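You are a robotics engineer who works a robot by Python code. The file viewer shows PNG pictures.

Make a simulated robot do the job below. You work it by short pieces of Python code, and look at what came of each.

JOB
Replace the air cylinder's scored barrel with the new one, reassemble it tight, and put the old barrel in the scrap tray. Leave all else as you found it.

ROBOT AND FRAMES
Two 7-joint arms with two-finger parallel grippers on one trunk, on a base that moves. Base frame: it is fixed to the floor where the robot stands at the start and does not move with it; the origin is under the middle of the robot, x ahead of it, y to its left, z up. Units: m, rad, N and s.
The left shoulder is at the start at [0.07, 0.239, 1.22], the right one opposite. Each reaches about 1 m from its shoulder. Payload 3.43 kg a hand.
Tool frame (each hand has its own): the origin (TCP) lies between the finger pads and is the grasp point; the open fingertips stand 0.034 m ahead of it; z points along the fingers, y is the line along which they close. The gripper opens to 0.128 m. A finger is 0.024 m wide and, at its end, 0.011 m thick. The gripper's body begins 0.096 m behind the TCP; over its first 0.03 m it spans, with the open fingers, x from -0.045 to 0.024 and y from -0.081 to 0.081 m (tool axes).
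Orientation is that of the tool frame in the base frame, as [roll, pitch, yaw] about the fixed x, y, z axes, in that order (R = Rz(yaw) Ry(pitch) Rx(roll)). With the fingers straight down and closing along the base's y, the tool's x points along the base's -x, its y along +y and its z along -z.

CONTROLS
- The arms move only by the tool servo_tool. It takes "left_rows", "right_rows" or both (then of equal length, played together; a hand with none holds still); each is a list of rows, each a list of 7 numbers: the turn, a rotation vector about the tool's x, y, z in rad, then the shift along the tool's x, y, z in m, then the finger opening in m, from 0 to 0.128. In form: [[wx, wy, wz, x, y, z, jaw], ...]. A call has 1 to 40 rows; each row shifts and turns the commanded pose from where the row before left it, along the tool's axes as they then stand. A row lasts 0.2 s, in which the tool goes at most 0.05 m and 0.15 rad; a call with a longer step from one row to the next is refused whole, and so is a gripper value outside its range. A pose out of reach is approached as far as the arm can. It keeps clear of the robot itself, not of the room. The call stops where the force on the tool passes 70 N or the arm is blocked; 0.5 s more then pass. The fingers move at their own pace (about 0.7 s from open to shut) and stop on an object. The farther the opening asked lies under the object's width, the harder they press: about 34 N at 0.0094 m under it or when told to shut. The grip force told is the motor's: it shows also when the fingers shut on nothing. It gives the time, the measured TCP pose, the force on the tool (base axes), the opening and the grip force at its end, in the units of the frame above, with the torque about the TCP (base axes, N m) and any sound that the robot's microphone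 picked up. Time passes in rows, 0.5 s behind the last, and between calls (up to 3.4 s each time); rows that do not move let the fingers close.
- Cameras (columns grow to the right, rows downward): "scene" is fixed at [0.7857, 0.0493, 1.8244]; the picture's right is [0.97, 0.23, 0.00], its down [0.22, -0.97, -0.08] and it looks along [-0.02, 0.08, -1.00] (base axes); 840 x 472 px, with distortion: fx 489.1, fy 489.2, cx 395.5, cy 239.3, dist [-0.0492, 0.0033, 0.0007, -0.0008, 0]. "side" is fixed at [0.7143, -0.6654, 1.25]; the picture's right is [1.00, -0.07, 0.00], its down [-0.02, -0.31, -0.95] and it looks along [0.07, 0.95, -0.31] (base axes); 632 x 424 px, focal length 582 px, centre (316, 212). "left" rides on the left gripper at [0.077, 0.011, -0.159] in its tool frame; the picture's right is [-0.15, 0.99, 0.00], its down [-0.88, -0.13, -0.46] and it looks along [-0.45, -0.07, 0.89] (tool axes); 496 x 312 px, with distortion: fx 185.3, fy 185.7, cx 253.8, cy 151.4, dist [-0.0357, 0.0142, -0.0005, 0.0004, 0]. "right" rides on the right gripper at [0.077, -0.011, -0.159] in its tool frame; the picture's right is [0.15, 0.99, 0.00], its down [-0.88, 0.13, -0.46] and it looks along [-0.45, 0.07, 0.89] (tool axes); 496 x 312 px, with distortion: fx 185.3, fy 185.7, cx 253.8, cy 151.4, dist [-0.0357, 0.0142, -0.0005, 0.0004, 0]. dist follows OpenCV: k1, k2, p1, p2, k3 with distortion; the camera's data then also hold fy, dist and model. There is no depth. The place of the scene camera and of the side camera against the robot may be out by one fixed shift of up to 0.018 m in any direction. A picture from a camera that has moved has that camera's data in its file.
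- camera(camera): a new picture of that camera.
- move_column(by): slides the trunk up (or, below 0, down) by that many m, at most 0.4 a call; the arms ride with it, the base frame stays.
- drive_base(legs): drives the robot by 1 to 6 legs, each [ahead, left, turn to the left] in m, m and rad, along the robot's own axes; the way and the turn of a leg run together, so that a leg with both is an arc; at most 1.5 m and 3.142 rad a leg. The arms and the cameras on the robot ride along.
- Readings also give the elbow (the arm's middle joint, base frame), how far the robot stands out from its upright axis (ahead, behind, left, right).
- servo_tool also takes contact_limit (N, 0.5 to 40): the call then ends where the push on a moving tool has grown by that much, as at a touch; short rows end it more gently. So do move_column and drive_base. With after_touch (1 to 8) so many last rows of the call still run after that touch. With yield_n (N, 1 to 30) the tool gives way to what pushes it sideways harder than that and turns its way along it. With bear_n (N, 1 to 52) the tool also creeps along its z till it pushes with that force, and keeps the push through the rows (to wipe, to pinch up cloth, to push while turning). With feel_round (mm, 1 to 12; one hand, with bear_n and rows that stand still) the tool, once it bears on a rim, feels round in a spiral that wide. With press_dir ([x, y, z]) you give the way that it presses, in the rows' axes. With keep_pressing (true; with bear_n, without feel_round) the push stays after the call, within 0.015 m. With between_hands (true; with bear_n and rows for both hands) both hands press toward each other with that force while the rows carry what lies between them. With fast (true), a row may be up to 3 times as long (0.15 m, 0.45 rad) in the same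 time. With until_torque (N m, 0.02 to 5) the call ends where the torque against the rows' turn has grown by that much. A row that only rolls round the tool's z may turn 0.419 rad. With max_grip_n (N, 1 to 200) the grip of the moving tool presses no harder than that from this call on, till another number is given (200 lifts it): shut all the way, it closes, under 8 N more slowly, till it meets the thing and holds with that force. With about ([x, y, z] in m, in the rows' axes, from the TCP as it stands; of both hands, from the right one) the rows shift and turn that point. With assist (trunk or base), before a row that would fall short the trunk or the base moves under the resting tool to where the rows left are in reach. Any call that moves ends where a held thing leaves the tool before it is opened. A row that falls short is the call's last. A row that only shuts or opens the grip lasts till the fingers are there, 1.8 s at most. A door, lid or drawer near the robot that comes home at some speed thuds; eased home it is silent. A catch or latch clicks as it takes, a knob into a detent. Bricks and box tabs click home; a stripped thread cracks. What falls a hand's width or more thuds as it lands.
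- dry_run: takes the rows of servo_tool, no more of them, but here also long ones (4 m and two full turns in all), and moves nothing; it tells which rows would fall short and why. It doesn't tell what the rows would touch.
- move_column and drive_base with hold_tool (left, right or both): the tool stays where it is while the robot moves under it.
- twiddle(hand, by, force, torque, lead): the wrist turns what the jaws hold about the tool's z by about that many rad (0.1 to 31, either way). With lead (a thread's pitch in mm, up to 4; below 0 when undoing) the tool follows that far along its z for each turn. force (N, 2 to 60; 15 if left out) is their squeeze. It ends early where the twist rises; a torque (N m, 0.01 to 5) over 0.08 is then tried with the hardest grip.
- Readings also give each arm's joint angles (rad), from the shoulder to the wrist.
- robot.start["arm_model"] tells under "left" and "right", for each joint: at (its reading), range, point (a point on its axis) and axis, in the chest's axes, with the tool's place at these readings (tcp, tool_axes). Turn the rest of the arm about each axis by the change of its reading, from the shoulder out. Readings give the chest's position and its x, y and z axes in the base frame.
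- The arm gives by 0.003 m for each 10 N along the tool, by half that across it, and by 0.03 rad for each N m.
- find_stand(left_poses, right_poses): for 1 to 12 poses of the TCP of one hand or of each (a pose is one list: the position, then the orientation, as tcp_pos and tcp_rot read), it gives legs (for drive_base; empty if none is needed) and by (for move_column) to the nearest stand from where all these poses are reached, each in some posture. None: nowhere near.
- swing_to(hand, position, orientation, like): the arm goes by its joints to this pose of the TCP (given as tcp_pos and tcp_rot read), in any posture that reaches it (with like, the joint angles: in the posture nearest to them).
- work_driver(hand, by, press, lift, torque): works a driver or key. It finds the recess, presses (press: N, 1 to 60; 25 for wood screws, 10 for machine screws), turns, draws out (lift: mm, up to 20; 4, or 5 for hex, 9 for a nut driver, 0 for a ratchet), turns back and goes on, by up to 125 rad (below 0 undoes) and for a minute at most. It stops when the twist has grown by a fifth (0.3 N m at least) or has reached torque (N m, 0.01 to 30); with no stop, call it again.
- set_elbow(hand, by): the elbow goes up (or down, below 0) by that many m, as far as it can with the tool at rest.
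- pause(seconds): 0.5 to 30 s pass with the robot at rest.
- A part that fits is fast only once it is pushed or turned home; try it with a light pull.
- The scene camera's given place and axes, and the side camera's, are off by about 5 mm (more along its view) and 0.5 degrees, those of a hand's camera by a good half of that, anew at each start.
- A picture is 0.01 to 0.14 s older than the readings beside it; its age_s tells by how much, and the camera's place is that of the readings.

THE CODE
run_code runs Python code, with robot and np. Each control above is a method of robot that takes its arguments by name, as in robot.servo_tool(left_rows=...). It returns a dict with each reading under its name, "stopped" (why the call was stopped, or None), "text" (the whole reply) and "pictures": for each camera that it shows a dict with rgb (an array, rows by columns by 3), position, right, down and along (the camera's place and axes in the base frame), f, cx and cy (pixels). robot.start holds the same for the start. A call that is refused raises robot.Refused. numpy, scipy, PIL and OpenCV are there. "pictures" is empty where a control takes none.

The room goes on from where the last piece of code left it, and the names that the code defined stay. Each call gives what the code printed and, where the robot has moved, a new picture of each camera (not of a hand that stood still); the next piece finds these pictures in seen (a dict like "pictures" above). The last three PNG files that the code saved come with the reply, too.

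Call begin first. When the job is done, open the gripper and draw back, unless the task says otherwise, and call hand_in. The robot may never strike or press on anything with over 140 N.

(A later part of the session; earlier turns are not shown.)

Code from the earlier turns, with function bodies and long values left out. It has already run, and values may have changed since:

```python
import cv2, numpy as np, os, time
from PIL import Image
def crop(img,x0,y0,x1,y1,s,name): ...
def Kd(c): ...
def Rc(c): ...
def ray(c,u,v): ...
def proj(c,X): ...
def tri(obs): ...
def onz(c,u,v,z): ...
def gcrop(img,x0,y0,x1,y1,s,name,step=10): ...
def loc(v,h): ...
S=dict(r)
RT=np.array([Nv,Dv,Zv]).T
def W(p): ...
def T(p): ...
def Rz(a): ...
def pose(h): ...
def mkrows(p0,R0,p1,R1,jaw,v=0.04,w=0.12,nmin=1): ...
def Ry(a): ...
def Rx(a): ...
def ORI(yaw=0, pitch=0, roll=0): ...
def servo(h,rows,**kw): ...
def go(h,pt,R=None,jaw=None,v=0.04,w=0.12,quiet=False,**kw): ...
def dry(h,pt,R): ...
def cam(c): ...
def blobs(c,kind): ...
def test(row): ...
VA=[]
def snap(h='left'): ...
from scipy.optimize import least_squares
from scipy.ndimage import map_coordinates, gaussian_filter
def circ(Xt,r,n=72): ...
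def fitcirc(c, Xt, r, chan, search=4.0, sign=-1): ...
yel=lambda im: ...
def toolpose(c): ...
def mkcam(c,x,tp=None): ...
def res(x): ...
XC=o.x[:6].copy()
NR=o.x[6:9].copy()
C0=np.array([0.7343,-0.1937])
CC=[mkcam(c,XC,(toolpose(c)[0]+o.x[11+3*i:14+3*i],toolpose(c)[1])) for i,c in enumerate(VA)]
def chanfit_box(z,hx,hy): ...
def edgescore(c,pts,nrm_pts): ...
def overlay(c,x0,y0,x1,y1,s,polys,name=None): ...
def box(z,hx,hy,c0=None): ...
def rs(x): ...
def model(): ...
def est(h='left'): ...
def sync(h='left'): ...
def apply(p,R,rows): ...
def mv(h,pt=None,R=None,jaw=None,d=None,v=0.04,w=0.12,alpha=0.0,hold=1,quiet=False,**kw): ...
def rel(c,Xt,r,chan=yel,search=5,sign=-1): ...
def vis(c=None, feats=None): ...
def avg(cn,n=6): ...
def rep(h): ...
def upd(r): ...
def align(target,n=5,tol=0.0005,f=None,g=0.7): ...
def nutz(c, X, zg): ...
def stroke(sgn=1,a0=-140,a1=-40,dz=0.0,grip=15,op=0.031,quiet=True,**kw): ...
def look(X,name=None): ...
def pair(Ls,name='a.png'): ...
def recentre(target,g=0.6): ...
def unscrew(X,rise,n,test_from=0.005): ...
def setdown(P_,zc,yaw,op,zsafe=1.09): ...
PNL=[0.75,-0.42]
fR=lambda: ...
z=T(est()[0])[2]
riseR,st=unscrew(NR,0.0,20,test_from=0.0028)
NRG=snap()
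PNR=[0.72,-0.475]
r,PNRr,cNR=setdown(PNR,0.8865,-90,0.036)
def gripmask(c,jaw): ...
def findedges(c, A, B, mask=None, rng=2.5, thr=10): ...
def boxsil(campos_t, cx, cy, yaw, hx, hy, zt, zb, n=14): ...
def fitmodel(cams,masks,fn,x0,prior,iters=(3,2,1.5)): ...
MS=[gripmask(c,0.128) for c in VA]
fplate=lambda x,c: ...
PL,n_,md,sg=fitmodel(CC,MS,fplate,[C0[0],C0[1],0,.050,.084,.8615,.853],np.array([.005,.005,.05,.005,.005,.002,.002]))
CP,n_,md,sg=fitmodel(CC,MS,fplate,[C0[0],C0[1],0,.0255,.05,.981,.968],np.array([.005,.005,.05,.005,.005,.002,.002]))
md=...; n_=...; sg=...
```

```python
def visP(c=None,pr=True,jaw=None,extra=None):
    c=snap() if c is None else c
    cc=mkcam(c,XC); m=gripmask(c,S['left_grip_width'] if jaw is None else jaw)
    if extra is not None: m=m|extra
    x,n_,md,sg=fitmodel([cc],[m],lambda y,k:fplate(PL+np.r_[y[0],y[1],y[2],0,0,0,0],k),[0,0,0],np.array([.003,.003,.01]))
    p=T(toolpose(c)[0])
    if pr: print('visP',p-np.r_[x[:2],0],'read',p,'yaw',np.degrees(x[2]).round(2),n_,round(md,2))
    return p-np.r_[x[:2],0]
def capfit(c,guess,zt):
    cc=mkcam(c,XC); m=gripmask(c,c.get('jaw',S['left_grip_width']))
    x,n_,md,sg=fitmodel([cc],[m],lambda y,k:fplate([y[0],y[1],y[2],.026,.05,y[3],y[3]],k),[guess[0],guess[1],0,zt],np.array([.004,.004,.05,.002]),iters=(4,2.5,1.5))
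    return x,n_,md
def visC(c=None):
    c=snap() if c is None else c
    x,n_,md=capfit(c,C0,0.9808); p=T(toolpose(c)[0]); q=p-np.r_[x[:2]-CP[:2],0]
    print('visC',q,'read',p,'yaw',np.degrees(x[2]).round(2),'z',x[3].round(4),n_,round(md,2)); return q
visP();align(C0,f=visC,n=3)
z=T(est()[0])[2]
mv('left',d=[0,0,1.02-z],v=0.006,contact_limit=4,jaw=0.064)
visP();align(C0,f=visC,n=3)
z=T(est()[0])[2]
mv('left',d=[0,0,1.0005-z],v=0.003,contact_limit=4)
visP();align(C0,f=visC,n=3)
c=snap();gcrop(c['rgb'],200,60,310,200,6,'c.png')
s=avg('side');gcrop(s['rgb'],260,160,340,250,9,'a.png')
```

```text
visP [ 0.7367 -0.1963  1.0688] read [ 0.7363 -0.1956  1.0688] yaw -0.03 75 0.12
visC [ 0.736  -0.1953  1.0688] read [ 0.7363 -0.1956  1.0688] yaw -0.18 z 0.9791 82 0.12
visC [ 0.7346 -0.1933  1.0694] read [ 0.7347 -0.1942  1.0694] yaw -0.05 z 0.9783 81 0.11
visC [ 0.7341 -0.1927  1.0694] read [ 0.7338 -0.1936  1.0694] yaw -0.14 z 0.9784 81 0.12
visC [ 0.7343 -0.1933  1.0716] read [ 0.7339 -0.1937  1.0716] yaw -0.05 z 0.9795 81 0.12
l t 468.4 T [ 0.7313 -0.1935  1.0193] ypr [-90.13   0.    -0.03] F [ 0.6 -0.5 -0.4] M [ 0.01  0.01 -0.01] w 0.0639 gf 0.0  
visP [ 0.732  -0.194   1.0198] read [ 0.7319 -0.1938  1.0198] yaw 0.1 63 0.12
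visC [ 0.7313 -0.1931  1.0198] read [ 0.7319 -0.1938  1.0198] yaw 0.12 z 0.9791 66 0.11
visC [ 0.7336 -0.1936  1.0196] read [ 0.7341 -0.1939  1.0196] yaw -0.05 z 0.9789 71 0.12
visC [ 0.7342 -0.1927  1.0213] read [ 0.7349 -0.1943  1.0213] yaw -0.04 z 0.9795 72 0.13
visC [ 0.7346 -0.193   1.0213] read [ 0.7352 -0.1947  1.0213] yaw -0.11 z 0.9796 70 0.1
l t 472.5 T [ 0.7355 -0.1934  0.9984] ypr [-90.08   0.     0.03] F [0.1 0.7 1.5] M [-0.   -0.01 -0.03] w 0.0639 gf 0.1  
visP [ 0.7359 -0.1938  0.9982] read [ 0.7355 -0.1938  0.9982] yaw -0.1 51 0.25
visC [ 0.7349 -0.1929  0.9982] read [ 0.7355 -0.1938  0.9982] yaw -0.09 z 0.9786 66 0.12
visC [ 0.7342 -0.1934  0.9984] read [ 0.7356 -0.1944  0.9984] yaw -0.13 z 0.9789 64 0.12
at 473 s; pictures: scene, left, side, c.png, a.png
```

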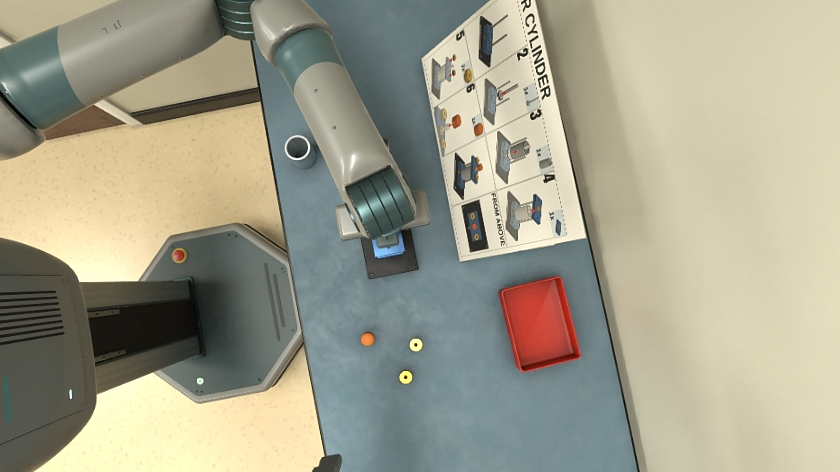

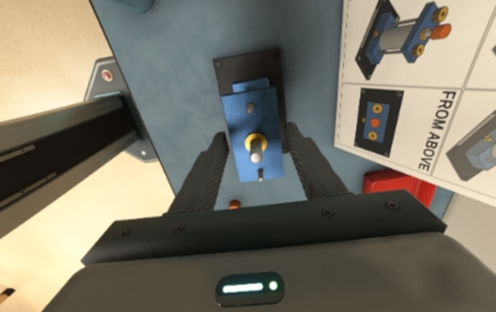

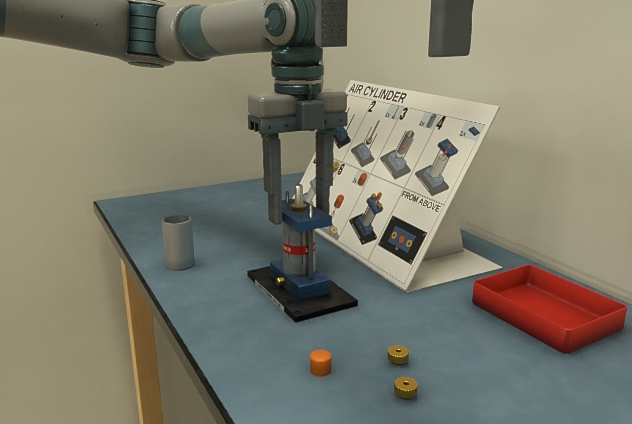

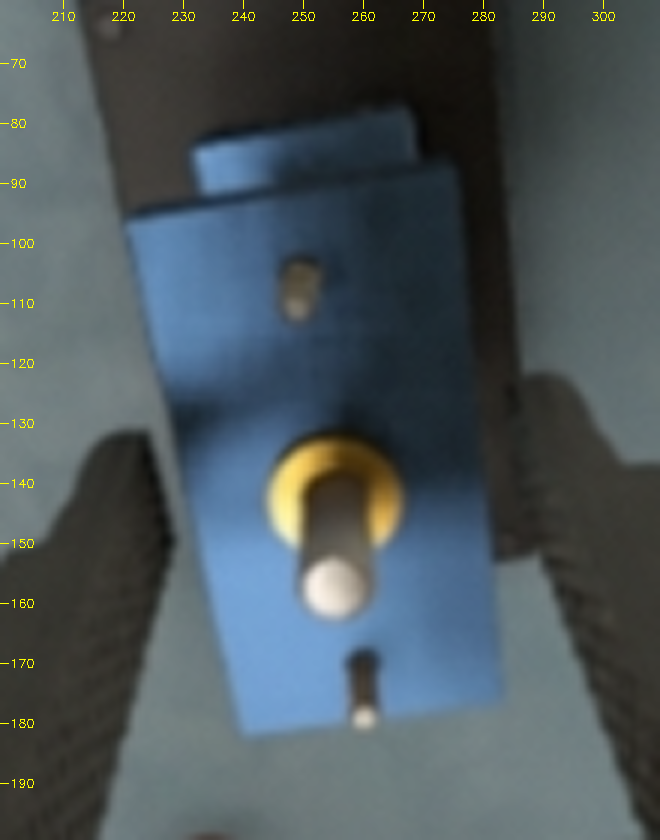

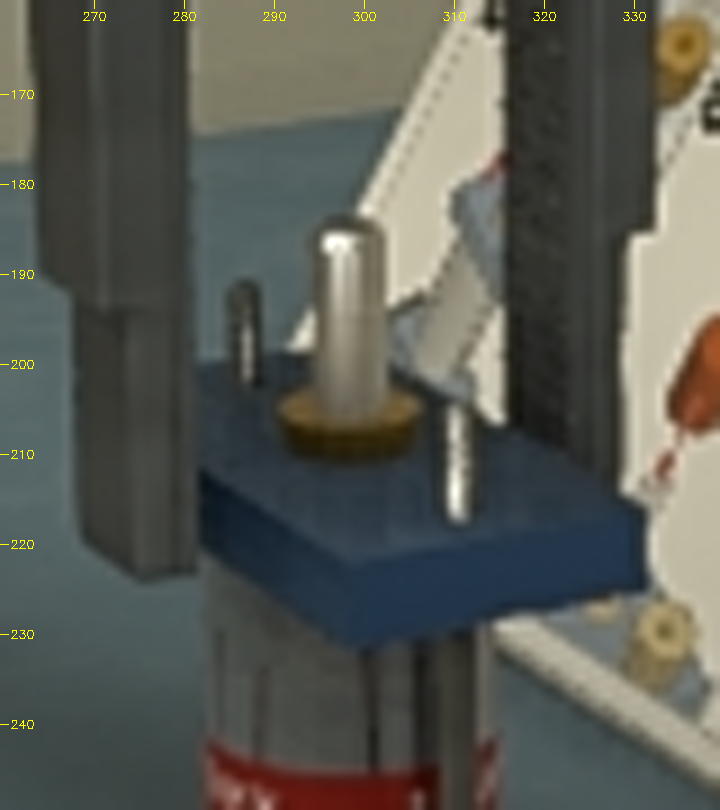

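```python
def force():
    return T(S['left_mean force'] if S.get('_mf') else S['left_contact_force'])
def relax(n=3,lim=1.2,k=0.00012):
    for i in range(n):
        F=force()
        if np.hypot(F[0],F[1])<lim: return
        mv('left',d=np.clip([F[0]*k,F[1]*k,0],-0.001,0.001),hold=3,quiet=True)
mv('left',d=[0,0,0.001],quiet=True)
mv('left',jaw=0.0,hold=5,max_grip_n=30)
relax();rep('left')
CAPUP=[]
def rec():
    c=snap();c['jaw']=S['left_grip_width'];c['side']=cam('side');CAPUP.append(c);return c
rec()
for k in range(8):
    r=mv('left',d=[0,0,0.002 if k<2 else 0.004],v=0.001,hold=3,contact_limit=10)
    if r['stopped']: break
    relax();rec()
Image.fromarray(np.hstack([cv2.resize(k['side']['rgb'][165:245,275:335],None,fx=5,fy=5,interpolation=cv2.INTER_CUBIC) for k in CAPUP[::2]])).save('a.png')
```

```text
l t 475.3 T [ 0.7352 -0.1942  1.0002] ypr [-90.02   0.     0.03] F [-0.4 -0.4  0.4] M [-0.02 -0.02  0.01] w 0.0517 gf 30.6  
l t 475.3 T [ 0.7352 -0.1942  1.0002] ypr [-90.02   0.     0.03] F [-0.4 -0.4  0.4] M [-0.02 -0.02  0.01] w 0.0517 gf 30.6  
l t 476.5 T [ 0.7338 -0.1943  1.0016] ypr [-90.08   0.11   0.03] F [-0.2 -0.6 -1.8] M [-0.   -0.01  0.02] w 0.0517 gf 30.7  
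l t 477.7 T [ 0.7348 -0.194   1.0032] ypr [-90.02   0.    -0.09] F [ 0.  -0.6 -2.2] M [-0.01  0.04  0.02] w 0.0517 gf 30.9  
l t 479.3 T [ 0.735  -0.1941  1.0076] ypr [-90.02   0.11  -0.09] F [-0.1  1.1 -2.2] M [ 0.04 -0.03  0.01] w 0.0517 gf 30.5  
l t 480.9 T [ 0.735  -0.1948  1.0115] ypr [-90.02   0.11  -0.09] F [-0.7  1.4 -2.6] M [-0.02 -0.   -0.02] w 0.0517 gf 30.7  
l t 483.4 T [ 0.7347 -0.1929  1.0148] ypr [-90.02   0.    -0.09] F [-0.9 -0.6 -2.2] M [-0.06  0.01  0.02] w 0.0517 gf 30.9  
l t 485.0 T [ 0.7349 -0.1935  1.0182] ypr [-90.02   0.    -0.09] F [-1.9 -0.8 -2.6] M [-0.08  0.05  0.03] w 0.0517 gf 31.3  
l t 487.5 T [ 0.7356 -0.1944  1.0227] ypr [-90.08   0.11   0.03] F [ 0.5  0.6 -1.9] M [-0.   -0.01  0.02] w 0.0517 gf 31.0  
l t 489.1 T [ 0.7358 -0.195   1.0272] ypr [-90.08   0.11  -0.09] F [ 0.1  0.2 -2.4] M [-0.02  0.03  0.04] w 0.0517 gf 30.8
at 489 s; pictures: scene, left, side, a.png
```

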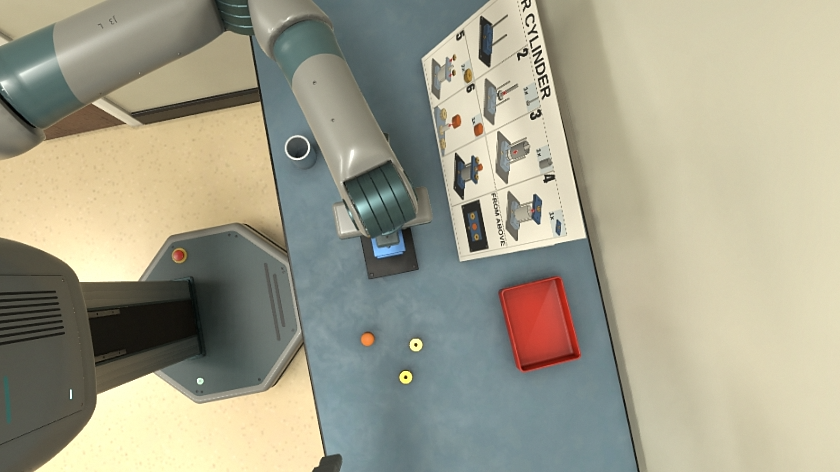

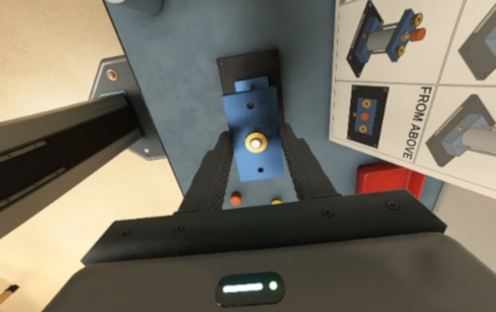

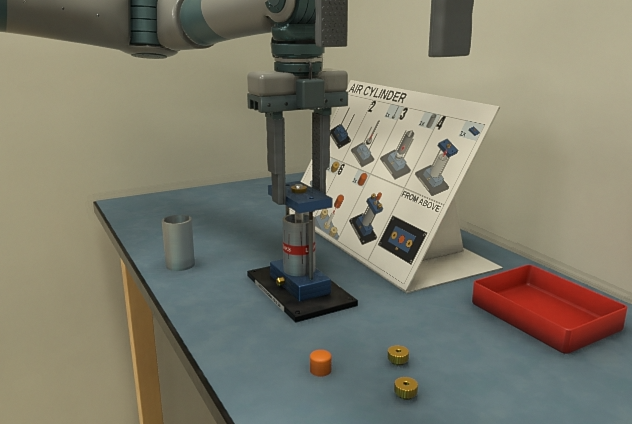

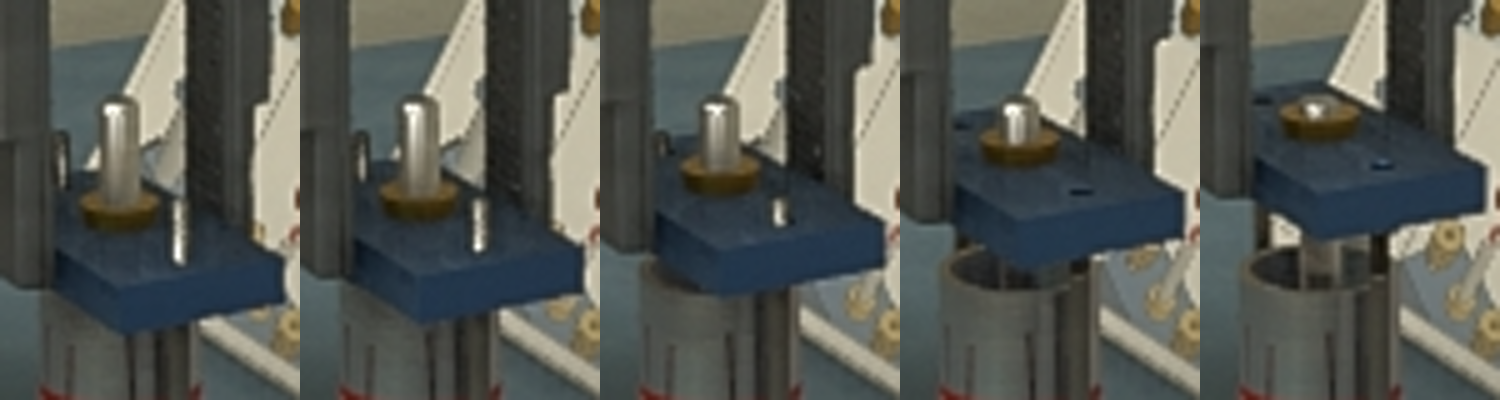

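```python
for k in range(6):
    r=mv('left',d=[0,0,0.005],v=0.001,hold=3,contact_limit=6)
    if r['stopped']: break
    relax();rec()
Image.fromarray(np.hstack([cv2.resize(k['side']['rgb'][155:245,270:335],None,fx=5,fy=5,interpolation=cv2.INTER_CUBIC) for k in CAPUP[-6::2]+CAPUP[-1:]])).save('a.png')
```

```text
l t 490.9 T [ 0.7353 -0.1944  1.0333] ypr [-90.08   0.11   0.03] F [-0.1  0.1 -2.2] M [0.02 0.01 0.  ] w 0.0517 gf 30.8  
l t 492.7 T [ 0.7341 -0.1953  1.0368] ypr [-90.08   0.11  -0.09] F [-0.4  0.3 -2.1] M [-0.01  0.   -0.01] w 0.0517 gf 30.7  
l t 494.5 T [ 0.736  -0.1941  1.0436] ypr [-90.08   0.11  -0.09] F [-0.3  0.4 -2. ] M [-0.02  0.03 -0.01] w 0.0517 gf 30.5  
l t 496.3 T [ 0.7366 -0.1945  1.0473] ypr [-90.08   0.11  -0.09] F [-0.3  0.1 -1.9] M [ 0.01 -0.03 -0.01] w 0.0517 gf 30.6  
l t 498.1 T [ 0.7347 -0.1952  1.0532] ypr [-90.08   0.11  -0.09] F [ 0.5  0.  -2.3] M [-0.    0.02  0.01] w 0.0517 gf 30.3  
l t 499.9 T [ 0.7354 -0.1955  1.0583] ypr [-90.08   0.11  -0.09] F [ 0.4 -0.2 -2.2] M [0.02 0.01 0.  ] w 0.0517 gf 31.2
at 500 s; pictures: scene, left, side, a.png
```

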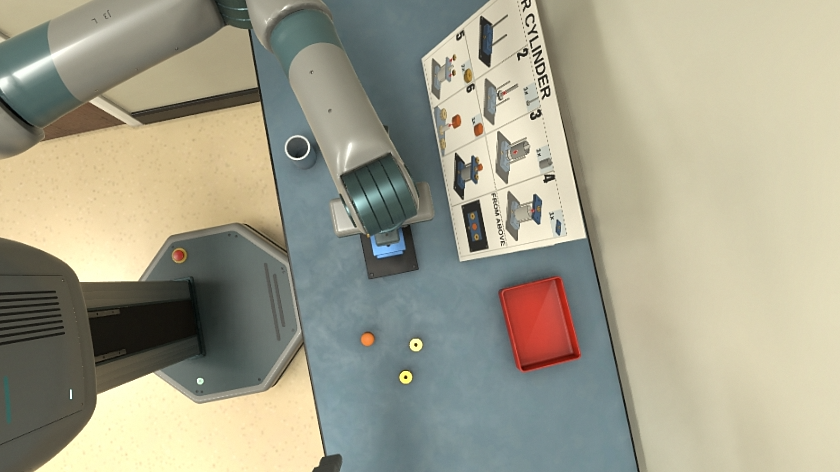

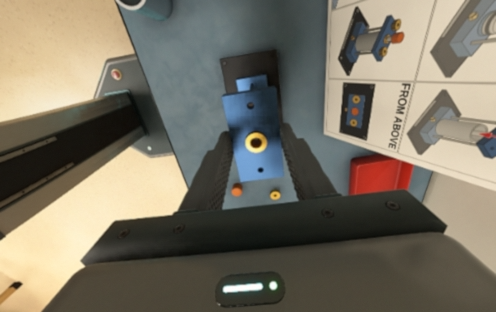

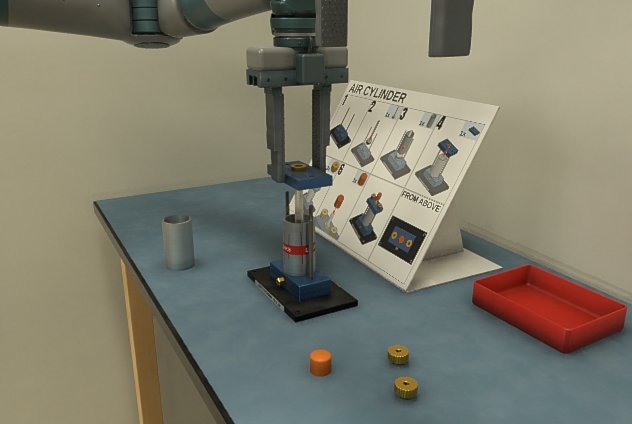

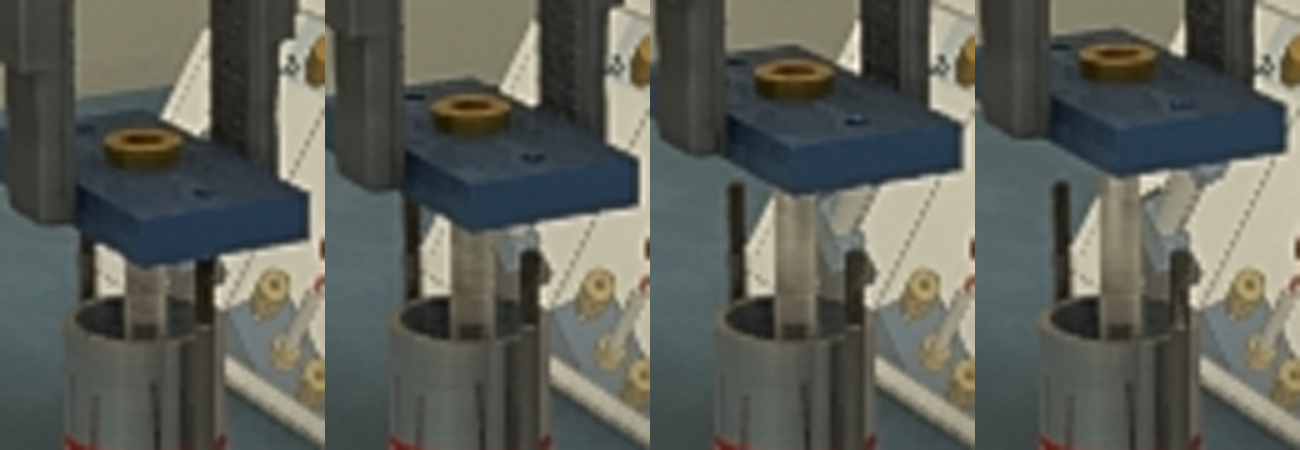

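```python
r=mv('left',d=[0,0,0.012],v=0.001,hold=3,contact_limit=5);rec()
r=mv('left',d=[0,0,0.025],v=0.005,hold=2);rec()
PCAP=[0.755,0.0]
mv('left',PCAP+[1.095],ORI(-90),v=0.025,alpha=0.5);print(T(S['left_elbow']))
mv('left',PCAP+[0.93],v=0.025,alpha=0.5);print(T(S['left_elbow']))
mv('left',PCAP+[0.908],v=0.006,alpha=0.5)
r=mv('left',d=[0,0,-0.028],v=0.001,contact_limit=3)
PCAPr=T(est()[0]);print(PCAPr);cCAP=snap()
s=avg('side');gcrop(s['rgb'],200,190,330,290,7,'a.png')
```

```text
l t 503.1 T [ 0.7339 -0.1953  1.0688] ypr [-90.08   0.11  -0.09] F [-0.3 -0.1 -2.1] M [-0.02 -0.01  0.01] w 0.0517 gf 30.8  
l t 504.7 T [ 0.7341 -0.1962  1.096 ] ypr [-90.08   0.11  -0.09] F [-0.1 -0.4 -1.9] M [-0.02  0.01  0.01] w 0.0517 gf 30.2  
l t 507.3 T [0.7545 0.0019 1.1   ] ypr [-89.67   0.4   -0.26] F [ 1.1 -0.  -2.1] M [-0.01  0.02  0.01] w 0.0517 gf 30.7  
[0.5324 0.2562 1.2772]
l t 509.2 T [ 0.7543 -0.0042  0.9315] ypr [-89.67   0.4   -0.26] F [-0.6 -0.1 -2.5] M [ 0.02  0.   -0.04] w 0.0517 gf 31.0  
[0.5222 0.2463 1.1994]
l t 510.5 T [0.7552 0.     0.9086] ypr [-89.67   0.4   -0.26] F [ 0.1  0.4 -2.4] M [0.02 0.01 0.01] w 0.0517 gf 30.6  
l t 515.0 T [0.7562 0.0026 0.8895] ypr [-89.79   0.46  -0.09] F [-0.3  0.1 -1.8] M [-0.02 -0.    0.01] w 0.0517 gf 30.5 STOP stopped in row 20 (left hand): the force on the tool changed by as much as was asked; the commanded pose now l 
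[0.7561 0.0019 0.89  ]
at 515 s; pictures: scene, left, side, a.png
```

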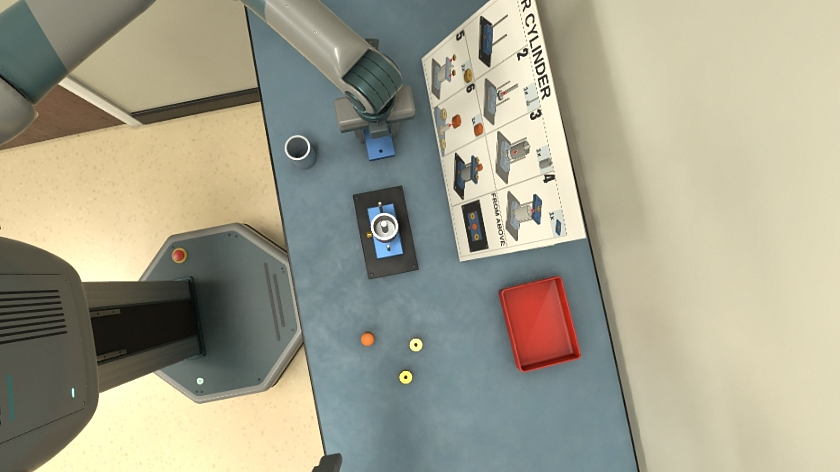

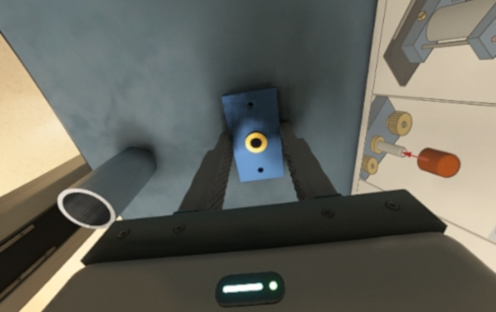

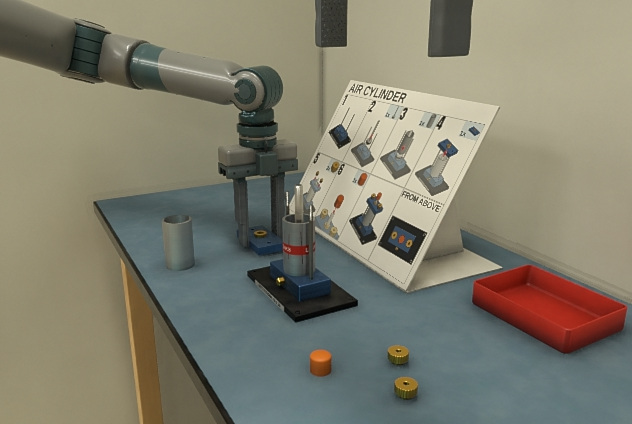

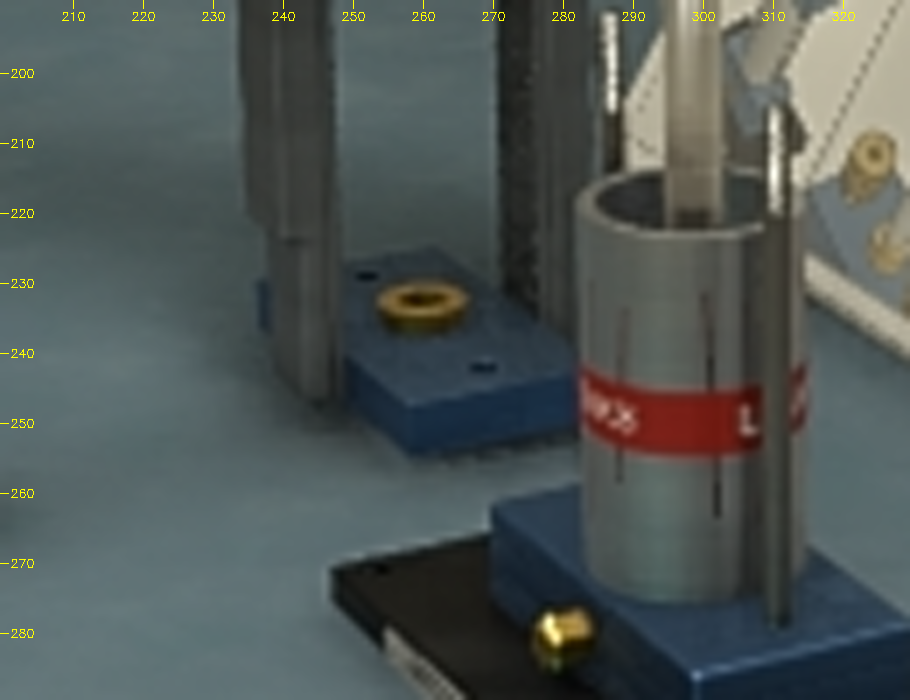

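```python
mv('left',jaw=0.066,hold=5); cCAP2=snap()
mv('left',d=[0,0,0.03],v=0.008)
mv('left',PCAP+[1.08],alpha=0.4,quiet=True)
mv('left',[C0[0],C0[1]-0.06,1.075],ORI(-90),jaw=0.062,alpha=0.4)
cB0=snap();gcrop(cB0['rgb'],205,20,295,130,8,'b.png')
mv('left',[C0[0],C0[1],1.07],ORI(-90),alpha=0.4)
cB1=snap();gcrop(cB1['rgb'],205,60,295,170,8,'c.png')
Image.fromarray(np.hstack([cv2.resize(k['rgb'][80:190,210:300],None,fx=6,fy=6,interpolation=cv2.INTER_CUBIC) for k in (cCAP,cCAP2)])).save('a.png')
```

```text
l t 516.6 T [ 0.7562 -0.0001  0.8905] ypr [-89.79   0.46  -0.15] F [-0.1 -0.  -0.1] M [0.01 0.01 0.  ] w 0.0659 gf 0.0  
l t 517.9 T [0.7559 0.0029 0.921 ] ypr [-89.79   0.46  -0.09] F [ 0.1 -0.4 -0.5] M [-0.02 -0.04 -0.05] w 0.0659 gf 0.0  
l t 521.5 T [ 0.7332 -0.2545  1.0788] ypr [-90.08  -0.11   0.09] F [ 0.1 -0.3  1. ] M [0.   0.   0.03] w 0.0617 gf 0.1  
l t 523.3 T [ 0.7352 -0.1935  1.0725] ypr [-90.25   0.06   0.09] F [0.7 0.4 0.3] M [ 0.02 -0.02  0.  ] w 0.0617 gf 0.0
at 523 s; pictures: scene, left, side, b.png, c.png, a.png
```

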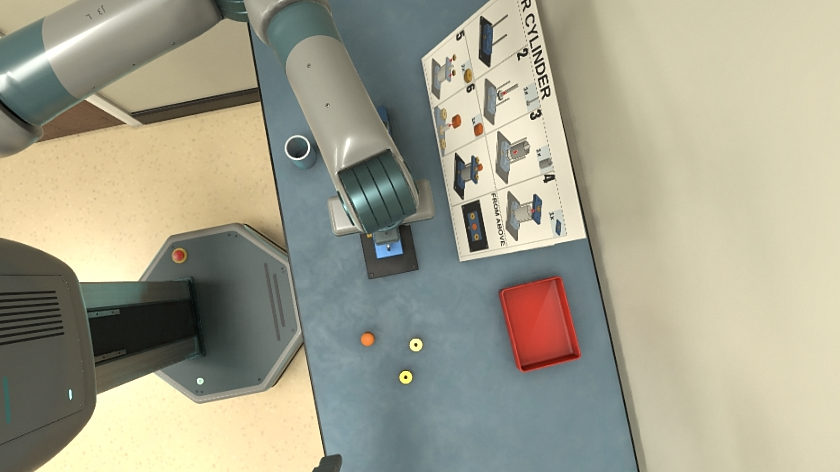

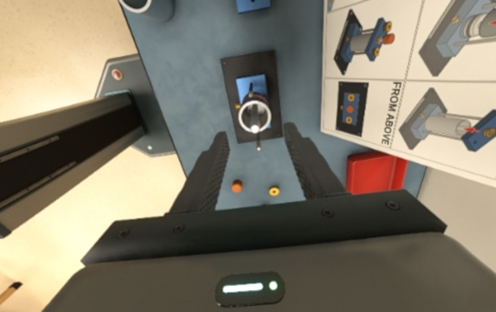

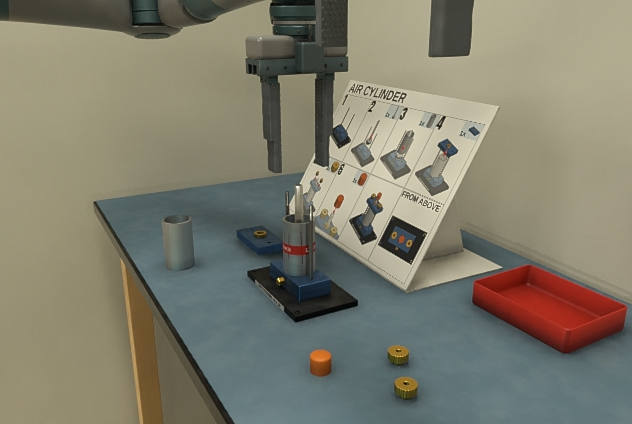

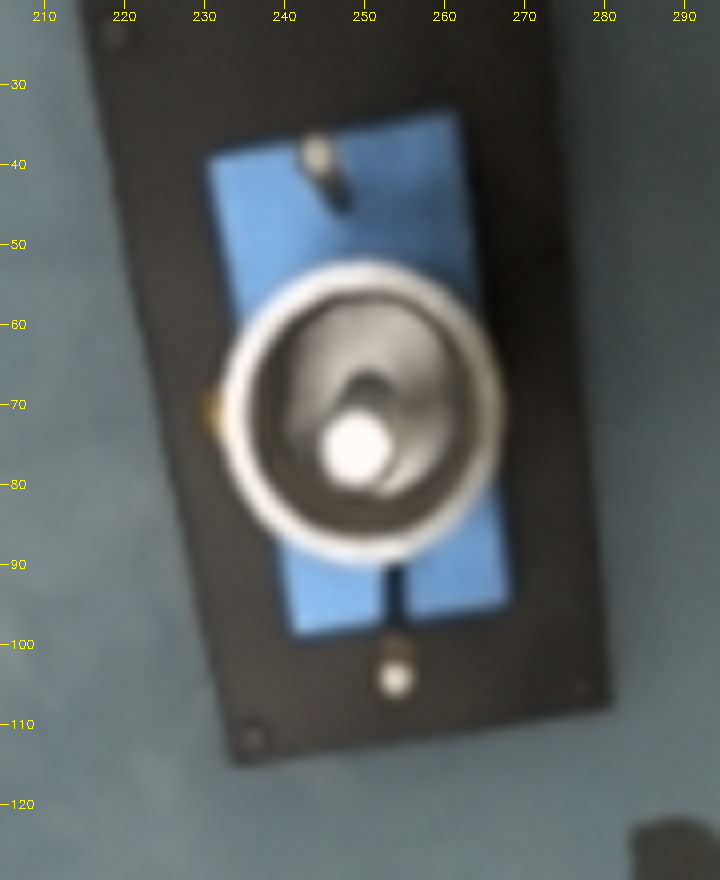

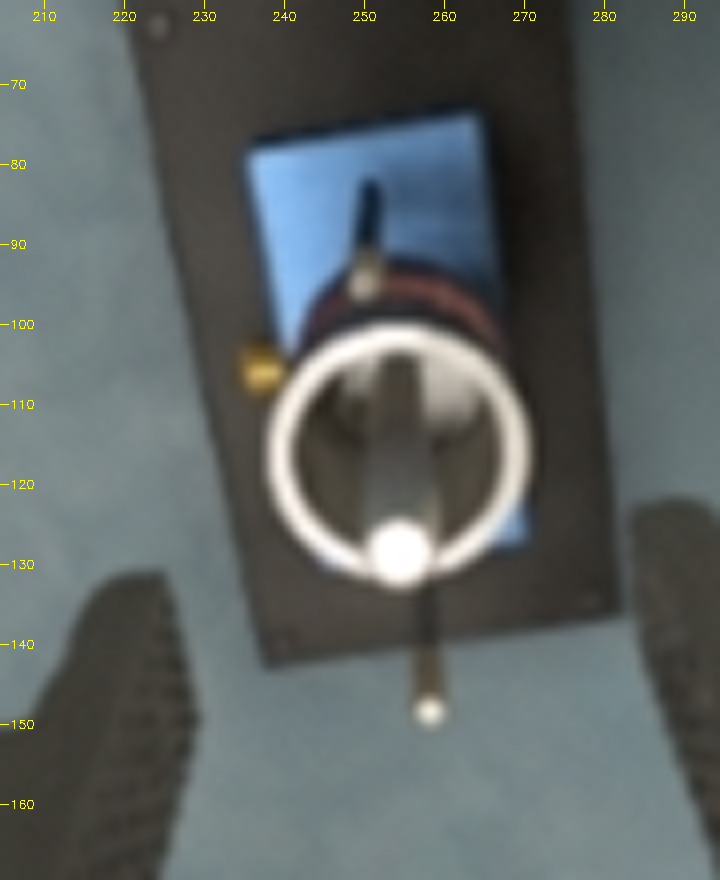

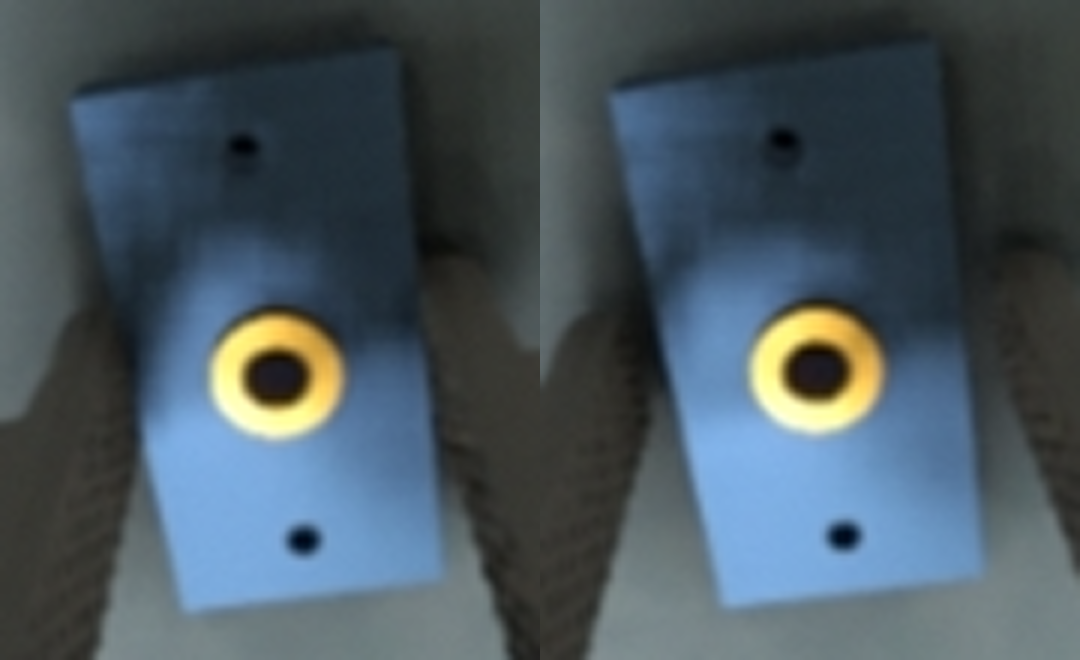

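```python
def ringpts(x,c=None,n=60):
    cx,cy,z,ro,ri=x; t=np.linspace(0,2*np.pi,n,endpoint=False)
    A=np.vstack([np.c_[cx+r*np.cos(t),cy+r*np.sin(t),z+0*t] for r in(ro,ri)])
    B=np.vstack([np.c_[cx+r*np.cos(t+.02),cy+r*np.sin(t+.02),z+0*t] for r in(ro,ri)])
    return A@RT.T,B@RT.T
def ringfit(c,g,z,ro=0.0233,ri=0.0190,free=False,jaw=None,zs=0.0005):
    cc=mkcam(c,XC); m=gripmask(c,S['left_grip_width'] if jaw is None else jaw)
    # coarse: brightest ring
    im=c['rgb'].astype(float).min(2); best=None
    for a in np.arange(-.008,.0081,.001):
        for b in np.arange(-.008,.0081,.001):
            u=proj(cc,circ([g[0]+a,g[1]+b,z],(ro+ri)/2,40)); v=map_coordinates(im,u[:,::-1].T,order=1).mean()
            if best is None or v>best[0]: best=(v,a,b)
    x0=[g[0]+best[1],g[1]+best[2],z,ro,ri]
    x,n_,md,sg=fitmodel([cc],[m],ringpts,x0,np.array([.003,.003,zs,.002 if free else .0004,.002 if free else .0004]),iters=(1.6,1.3))
    return x,n_,md
for c in (cB0,cB1):
    print(ringfit(c,C0,0.9675,free=True),visP(c)-T(toolpose(c)[0]))
def visB(c=None):
    c=snap() if c is None else c
    x,n_,md=ringfit(c,C0,0.9675); p=T(toolpose(c)[0]); q=p-np.r_[x[:2]-C0,0]
    print('visB',q,'read',p,x[2:],n_,round(md,2)); return q
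z=T(est()[0])[2]
align(C0,f=visB,n=2)
mv('left',d=[0,0,1.01-z],v=0.008,contact_limit=4,jaw=0.06)
align(C0,f=visB,n=3);visP()
z=T(est()[0])[2]
mv('left',d=[0,0,0.968-z],v=0.004,contact_limit=4)
align(C0,f=visB,n=3);visP()
c=snap();gcrop(c['rgb'],200,80,310,200,6,'c.png')
s=avg('side');gcrop(s['rgb'],250,170,350,300,7,'a.png')
```

```text
visP [ 0.7325 -0.2547  1.0783] read [ 0.7317 -0.2547  1.0783] yaw -0.06 83 0.13
(array([ 0.7338, -0.1938,  0.9675,  0.0237,  0.0195]), np.int64(119), np.float64(0.09200727359585056)) [ 0.0008 -0.      0.    ]
visP [ 0.7357 -0.1948  1.0718] read [ 0.735  -0.193   1.0718] yaw -0.14 76 0.12
(array([ 0.7339, -0.1924,  0.9675,  0.0238,  0.0192]), np.int64(113), np.float64(0.07065692452901545)) [ 0.0007 -0.0018  0.    ]
visB [ 0.7354 -0.1943  1.0718] read [ 0.735  -0.193   1.0718] [0.9675 0.0238 0.0192] 114 0.07
visB [ 0.7347 -0.1932  1.0714] read [ 0.7345 -0.1936  1.0714] [0.9675 0.0239 0.0192] 113 0.07
visB [ 0.7339 -0.1936  1.07  ] read [ 0.7345 -0.1937  1.07  ] [0.9675 0.0238 0.0192] 113 0.07
l t 527.7 T [ 0.732  -0.1924  1.0081] ypr [-90.36   0.17   0.09] F [ 0.1 -0.4  0.3] M [-0.01  0.02  0.01] w 0.0597 gf 0.0  
visB [ 0.7329 -0.193   1.0068] read [ 0.7328 -0.1933  1.0068] [0.9676 0.0235 0.0194] 109 0.07
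visB [ 0.7345 -0.194   1.0065] read [ 0.7348 -0.1932  1.0065] [0.9676 0.0236 0.0195] 111 0.09
visP [ 0.7349 -0.1945  1.0065] read [ 0.7348 -0.1932  1.0065] yaw -0.0 59 0.13
l t 530.9 T [ 0.7352 -0.1924  0.97  ] ypr [-90.19   0.17   0.15] F [ 0.1 -0.8 -0.4] M [0.   0.01 0.01] w 0.0597 gf 0.1  
visB [ 0.7349 -0.1935  0.9689] read [ 0.7354 -0.1926  0.9689] [0.9675 0.0232 0.0194] 89 0.09
visB [ 0.7342 -0.1935  0.968 ] read [ 0.7356 -0.1936  0.968 ] [0.9675 0.0233 0.0194] 86 0.09
visP [ 0.7345 -0.1935  0.968 ] read [ 0.7356 -0.1936  0.968 ] yaw 0.2 50 0.13
at 532 s; pictures: scene, left, side, c.png, a.png
```

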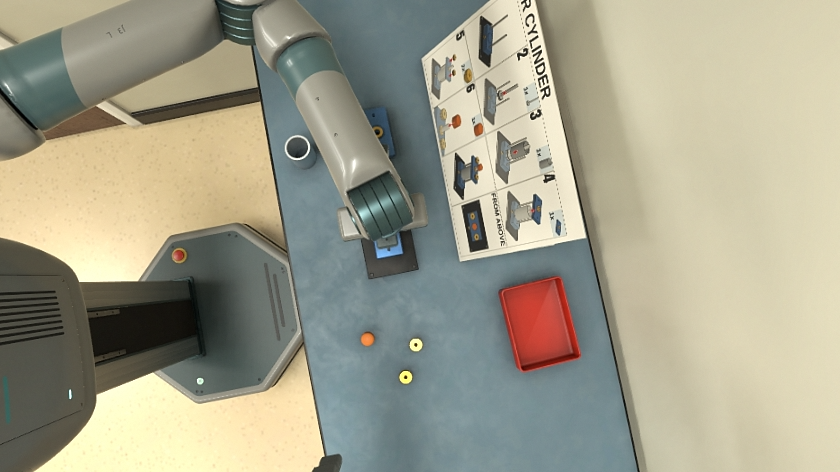

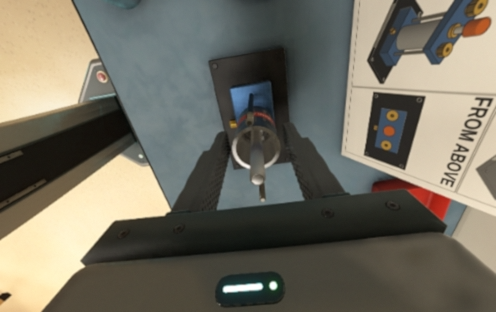

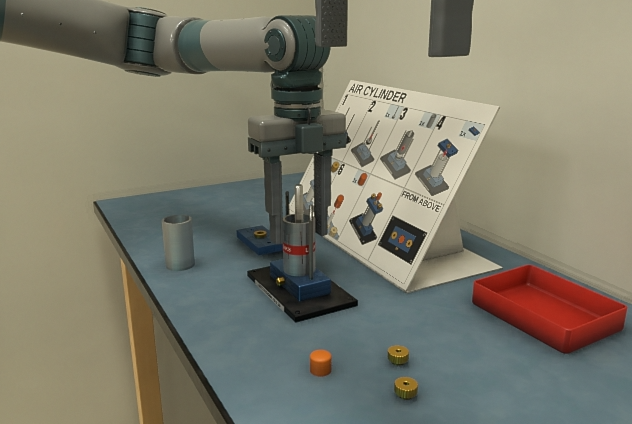

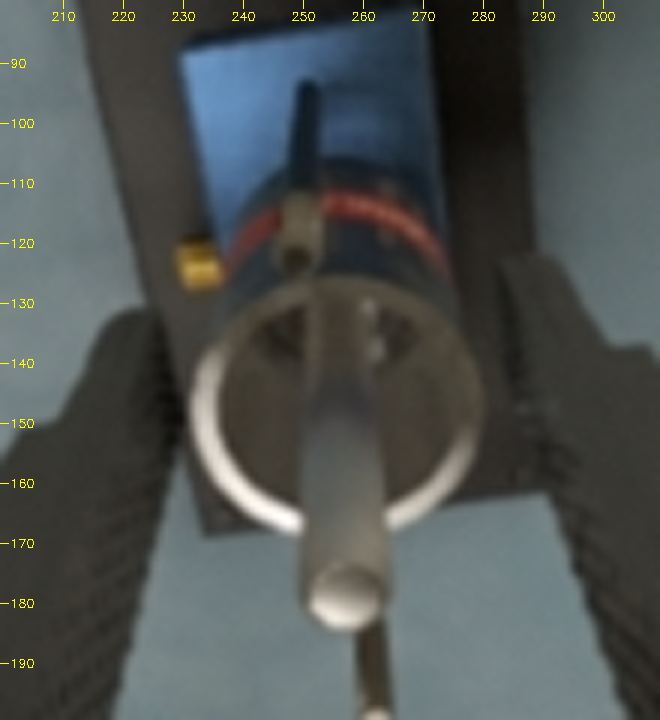

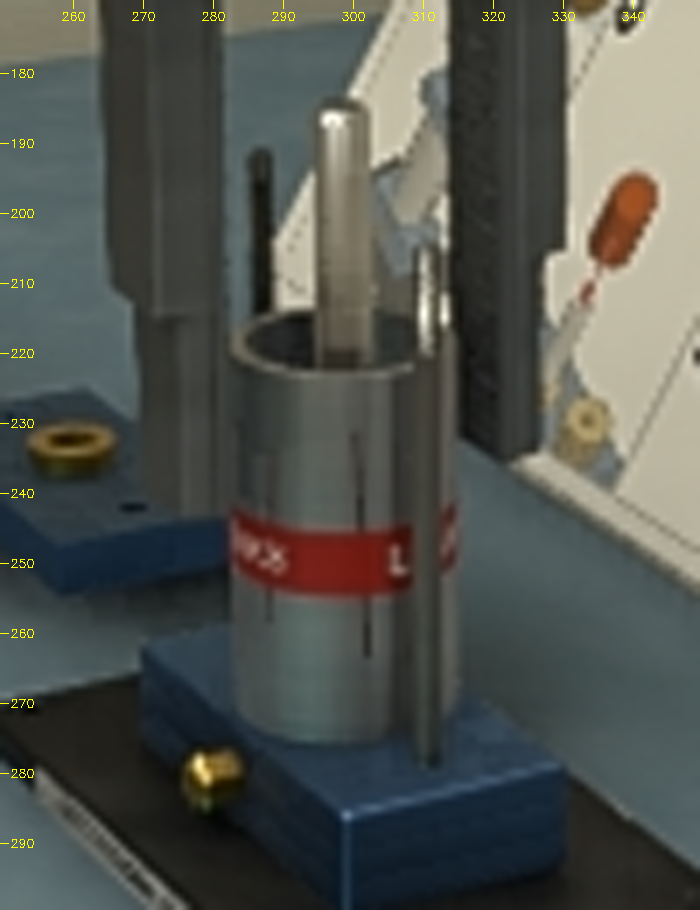

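```python
mv('left',jaw=0.0,hold=5,max_grip_n=25)
relax()
BUP=[]
def recb(L):
    c=snap();c['jaw']=S['left_grip_width'];c['side']=avg('side',2);L.append(c);return c
recb(BUP);visP(BUP[-1])
for k in range(9):
    r=mv('left',d=[0,0,0.002 if k<2 else 0.004],v=0.001,hold=3,contact_limit=8)
    if r['stopped']: break
    relax();recb(BUP);visP(BUP[-1])
Image.fromarray(np.hstack([cv2.resize(k['side']['rgb'][165:295,272:325],None,fx=5,fy=5,interpolation=cv2.INTER_CUBIC) for k in BUP[1::2]])).save('a.png')
```

```text
l t 533.5 T [ 0.7344 -0.1929  0.969 ] ypr [-90.19   0.11  -0.09] F [-0.3  0.4 -0. ] M [0.03 0.01 0.  ] w 0.0465 gf 23.0  
visP [ 0.7351 -0.1933  0.9687] read [ 0.7352 -0.1936  0.9687] yaw -0.19 49 0.15
l t 534.7 T [ 0.7356 -0.1931  0.971 ] ypr [-90.19   0.11  -0.09] F [-0.4  0.9 -1.1] M [ 0.06  0.05 -0.03] w 0.0465 gf 22.5  
visP [ 0.7351 -0.1934  0.9701] read [ 0.7349 -0.1941  0.9701] yaw -0.31 50 0.13
l t 535.9 T [ 0.7351 -0.192   0.9716] ypr [-90.19   0.    -0.49] F [-2.1  0.5 -1.7] M [ 0.02  0.19 -0.02] w 0.0465 gf 22.9  
visP [ 0.7351 -0.1934  0.973 ] read [ 0.7363 -0.1937  0.973 ] yaw -0.25 50 0.15
l t 538.4 T [ 0.735  -0.192   0.9772] ypr [-90.08   0.11  -0.03] F [-0.2 -0.3 -0.8] M [-0.01  0.01  0.  ] w 0.0465 gf 22.9  
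visP [ 0.7353 -0.1933  0.9774] read [ 0.7352 -0.1927  0.9774] yaw -0.12 49 0.13
l t 540.0 T [ 0.7365 -0.1932  0.9809] ypr [-90.08   0.23  -0.15] F [-0.4  0.2 -1.2] M [-0.    0.04  0.04] w 0.0465 gf 23.1  
visP [ 0.7358 -0.1936  0.9799] read [ 0.7361 -0.1941  0.9799] yaw -0.36 49 0.13
l t 541.6 T [ 0.7352 -0.1932  0.9852] ypr [-90.3    0.11  -0.02] F [-0.1 -0.  -1.1] M [ 0.   -0.02  0.07] w 0.0465 gf 22.2  
visP [ 0.7352 -0.1938  0.984 ] read [ 0.735  -0.1937  0.984 ] yaw -0.08 49 0.12
l t 543.4 T [ 0.7364 -0.1928  0.9879] ypr [-90.3    0.11  -0.02] F [-0.2  0.2 -0.9] M [-0.01 -0.01  0.  ] w 0.0465 gf 22.6  
visP [ 0.735  -0.1929  0.9885] read [ 0.7352 -0.1932  0.9885] yaw -0.06 48 0.13
l t 544.9 T [ 0.7351 -0.1919  0.9924] ypr [-90.3    0.11  -0.02] F [-0.4  0.1 -0.9] M [-0.04  0.01 -0.01] w 0.0465 gf 23.1  
visP [ 0.735  -0.1936  0.9916] read [ 0.7355 -0.1923  0.9916] yaw -0.06 46 0.15
l t 546.5 T [ 0.735  -0.1927  0.9965] ypr [-90.3    0.11  -0.02] F [-0.  -0.2 -0.7] M [-0.02  0.02  0.01] w 0.0465 gf 23.2  
visP [ 0.735  -0.1938  0.9959] read [ 0.7353 -0.1932  0.9959] yaw -0.23 48 0.15
l t 548.1 T [ 0.7357 -0.1928  1.0017] ypr [-90.3    0.11  -0.02] F [ 0.   0.2 -0.7] M [-0.02 -0.    0.04] w 0.0465 gf 22.4  
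visP [ 0.7356 -0.1944  1.0012] read [ 0.7344 -0.1937  1.0012] yaw -0.24 49 0.19
at 548 s; pictures: scene, left, side, a.png
```

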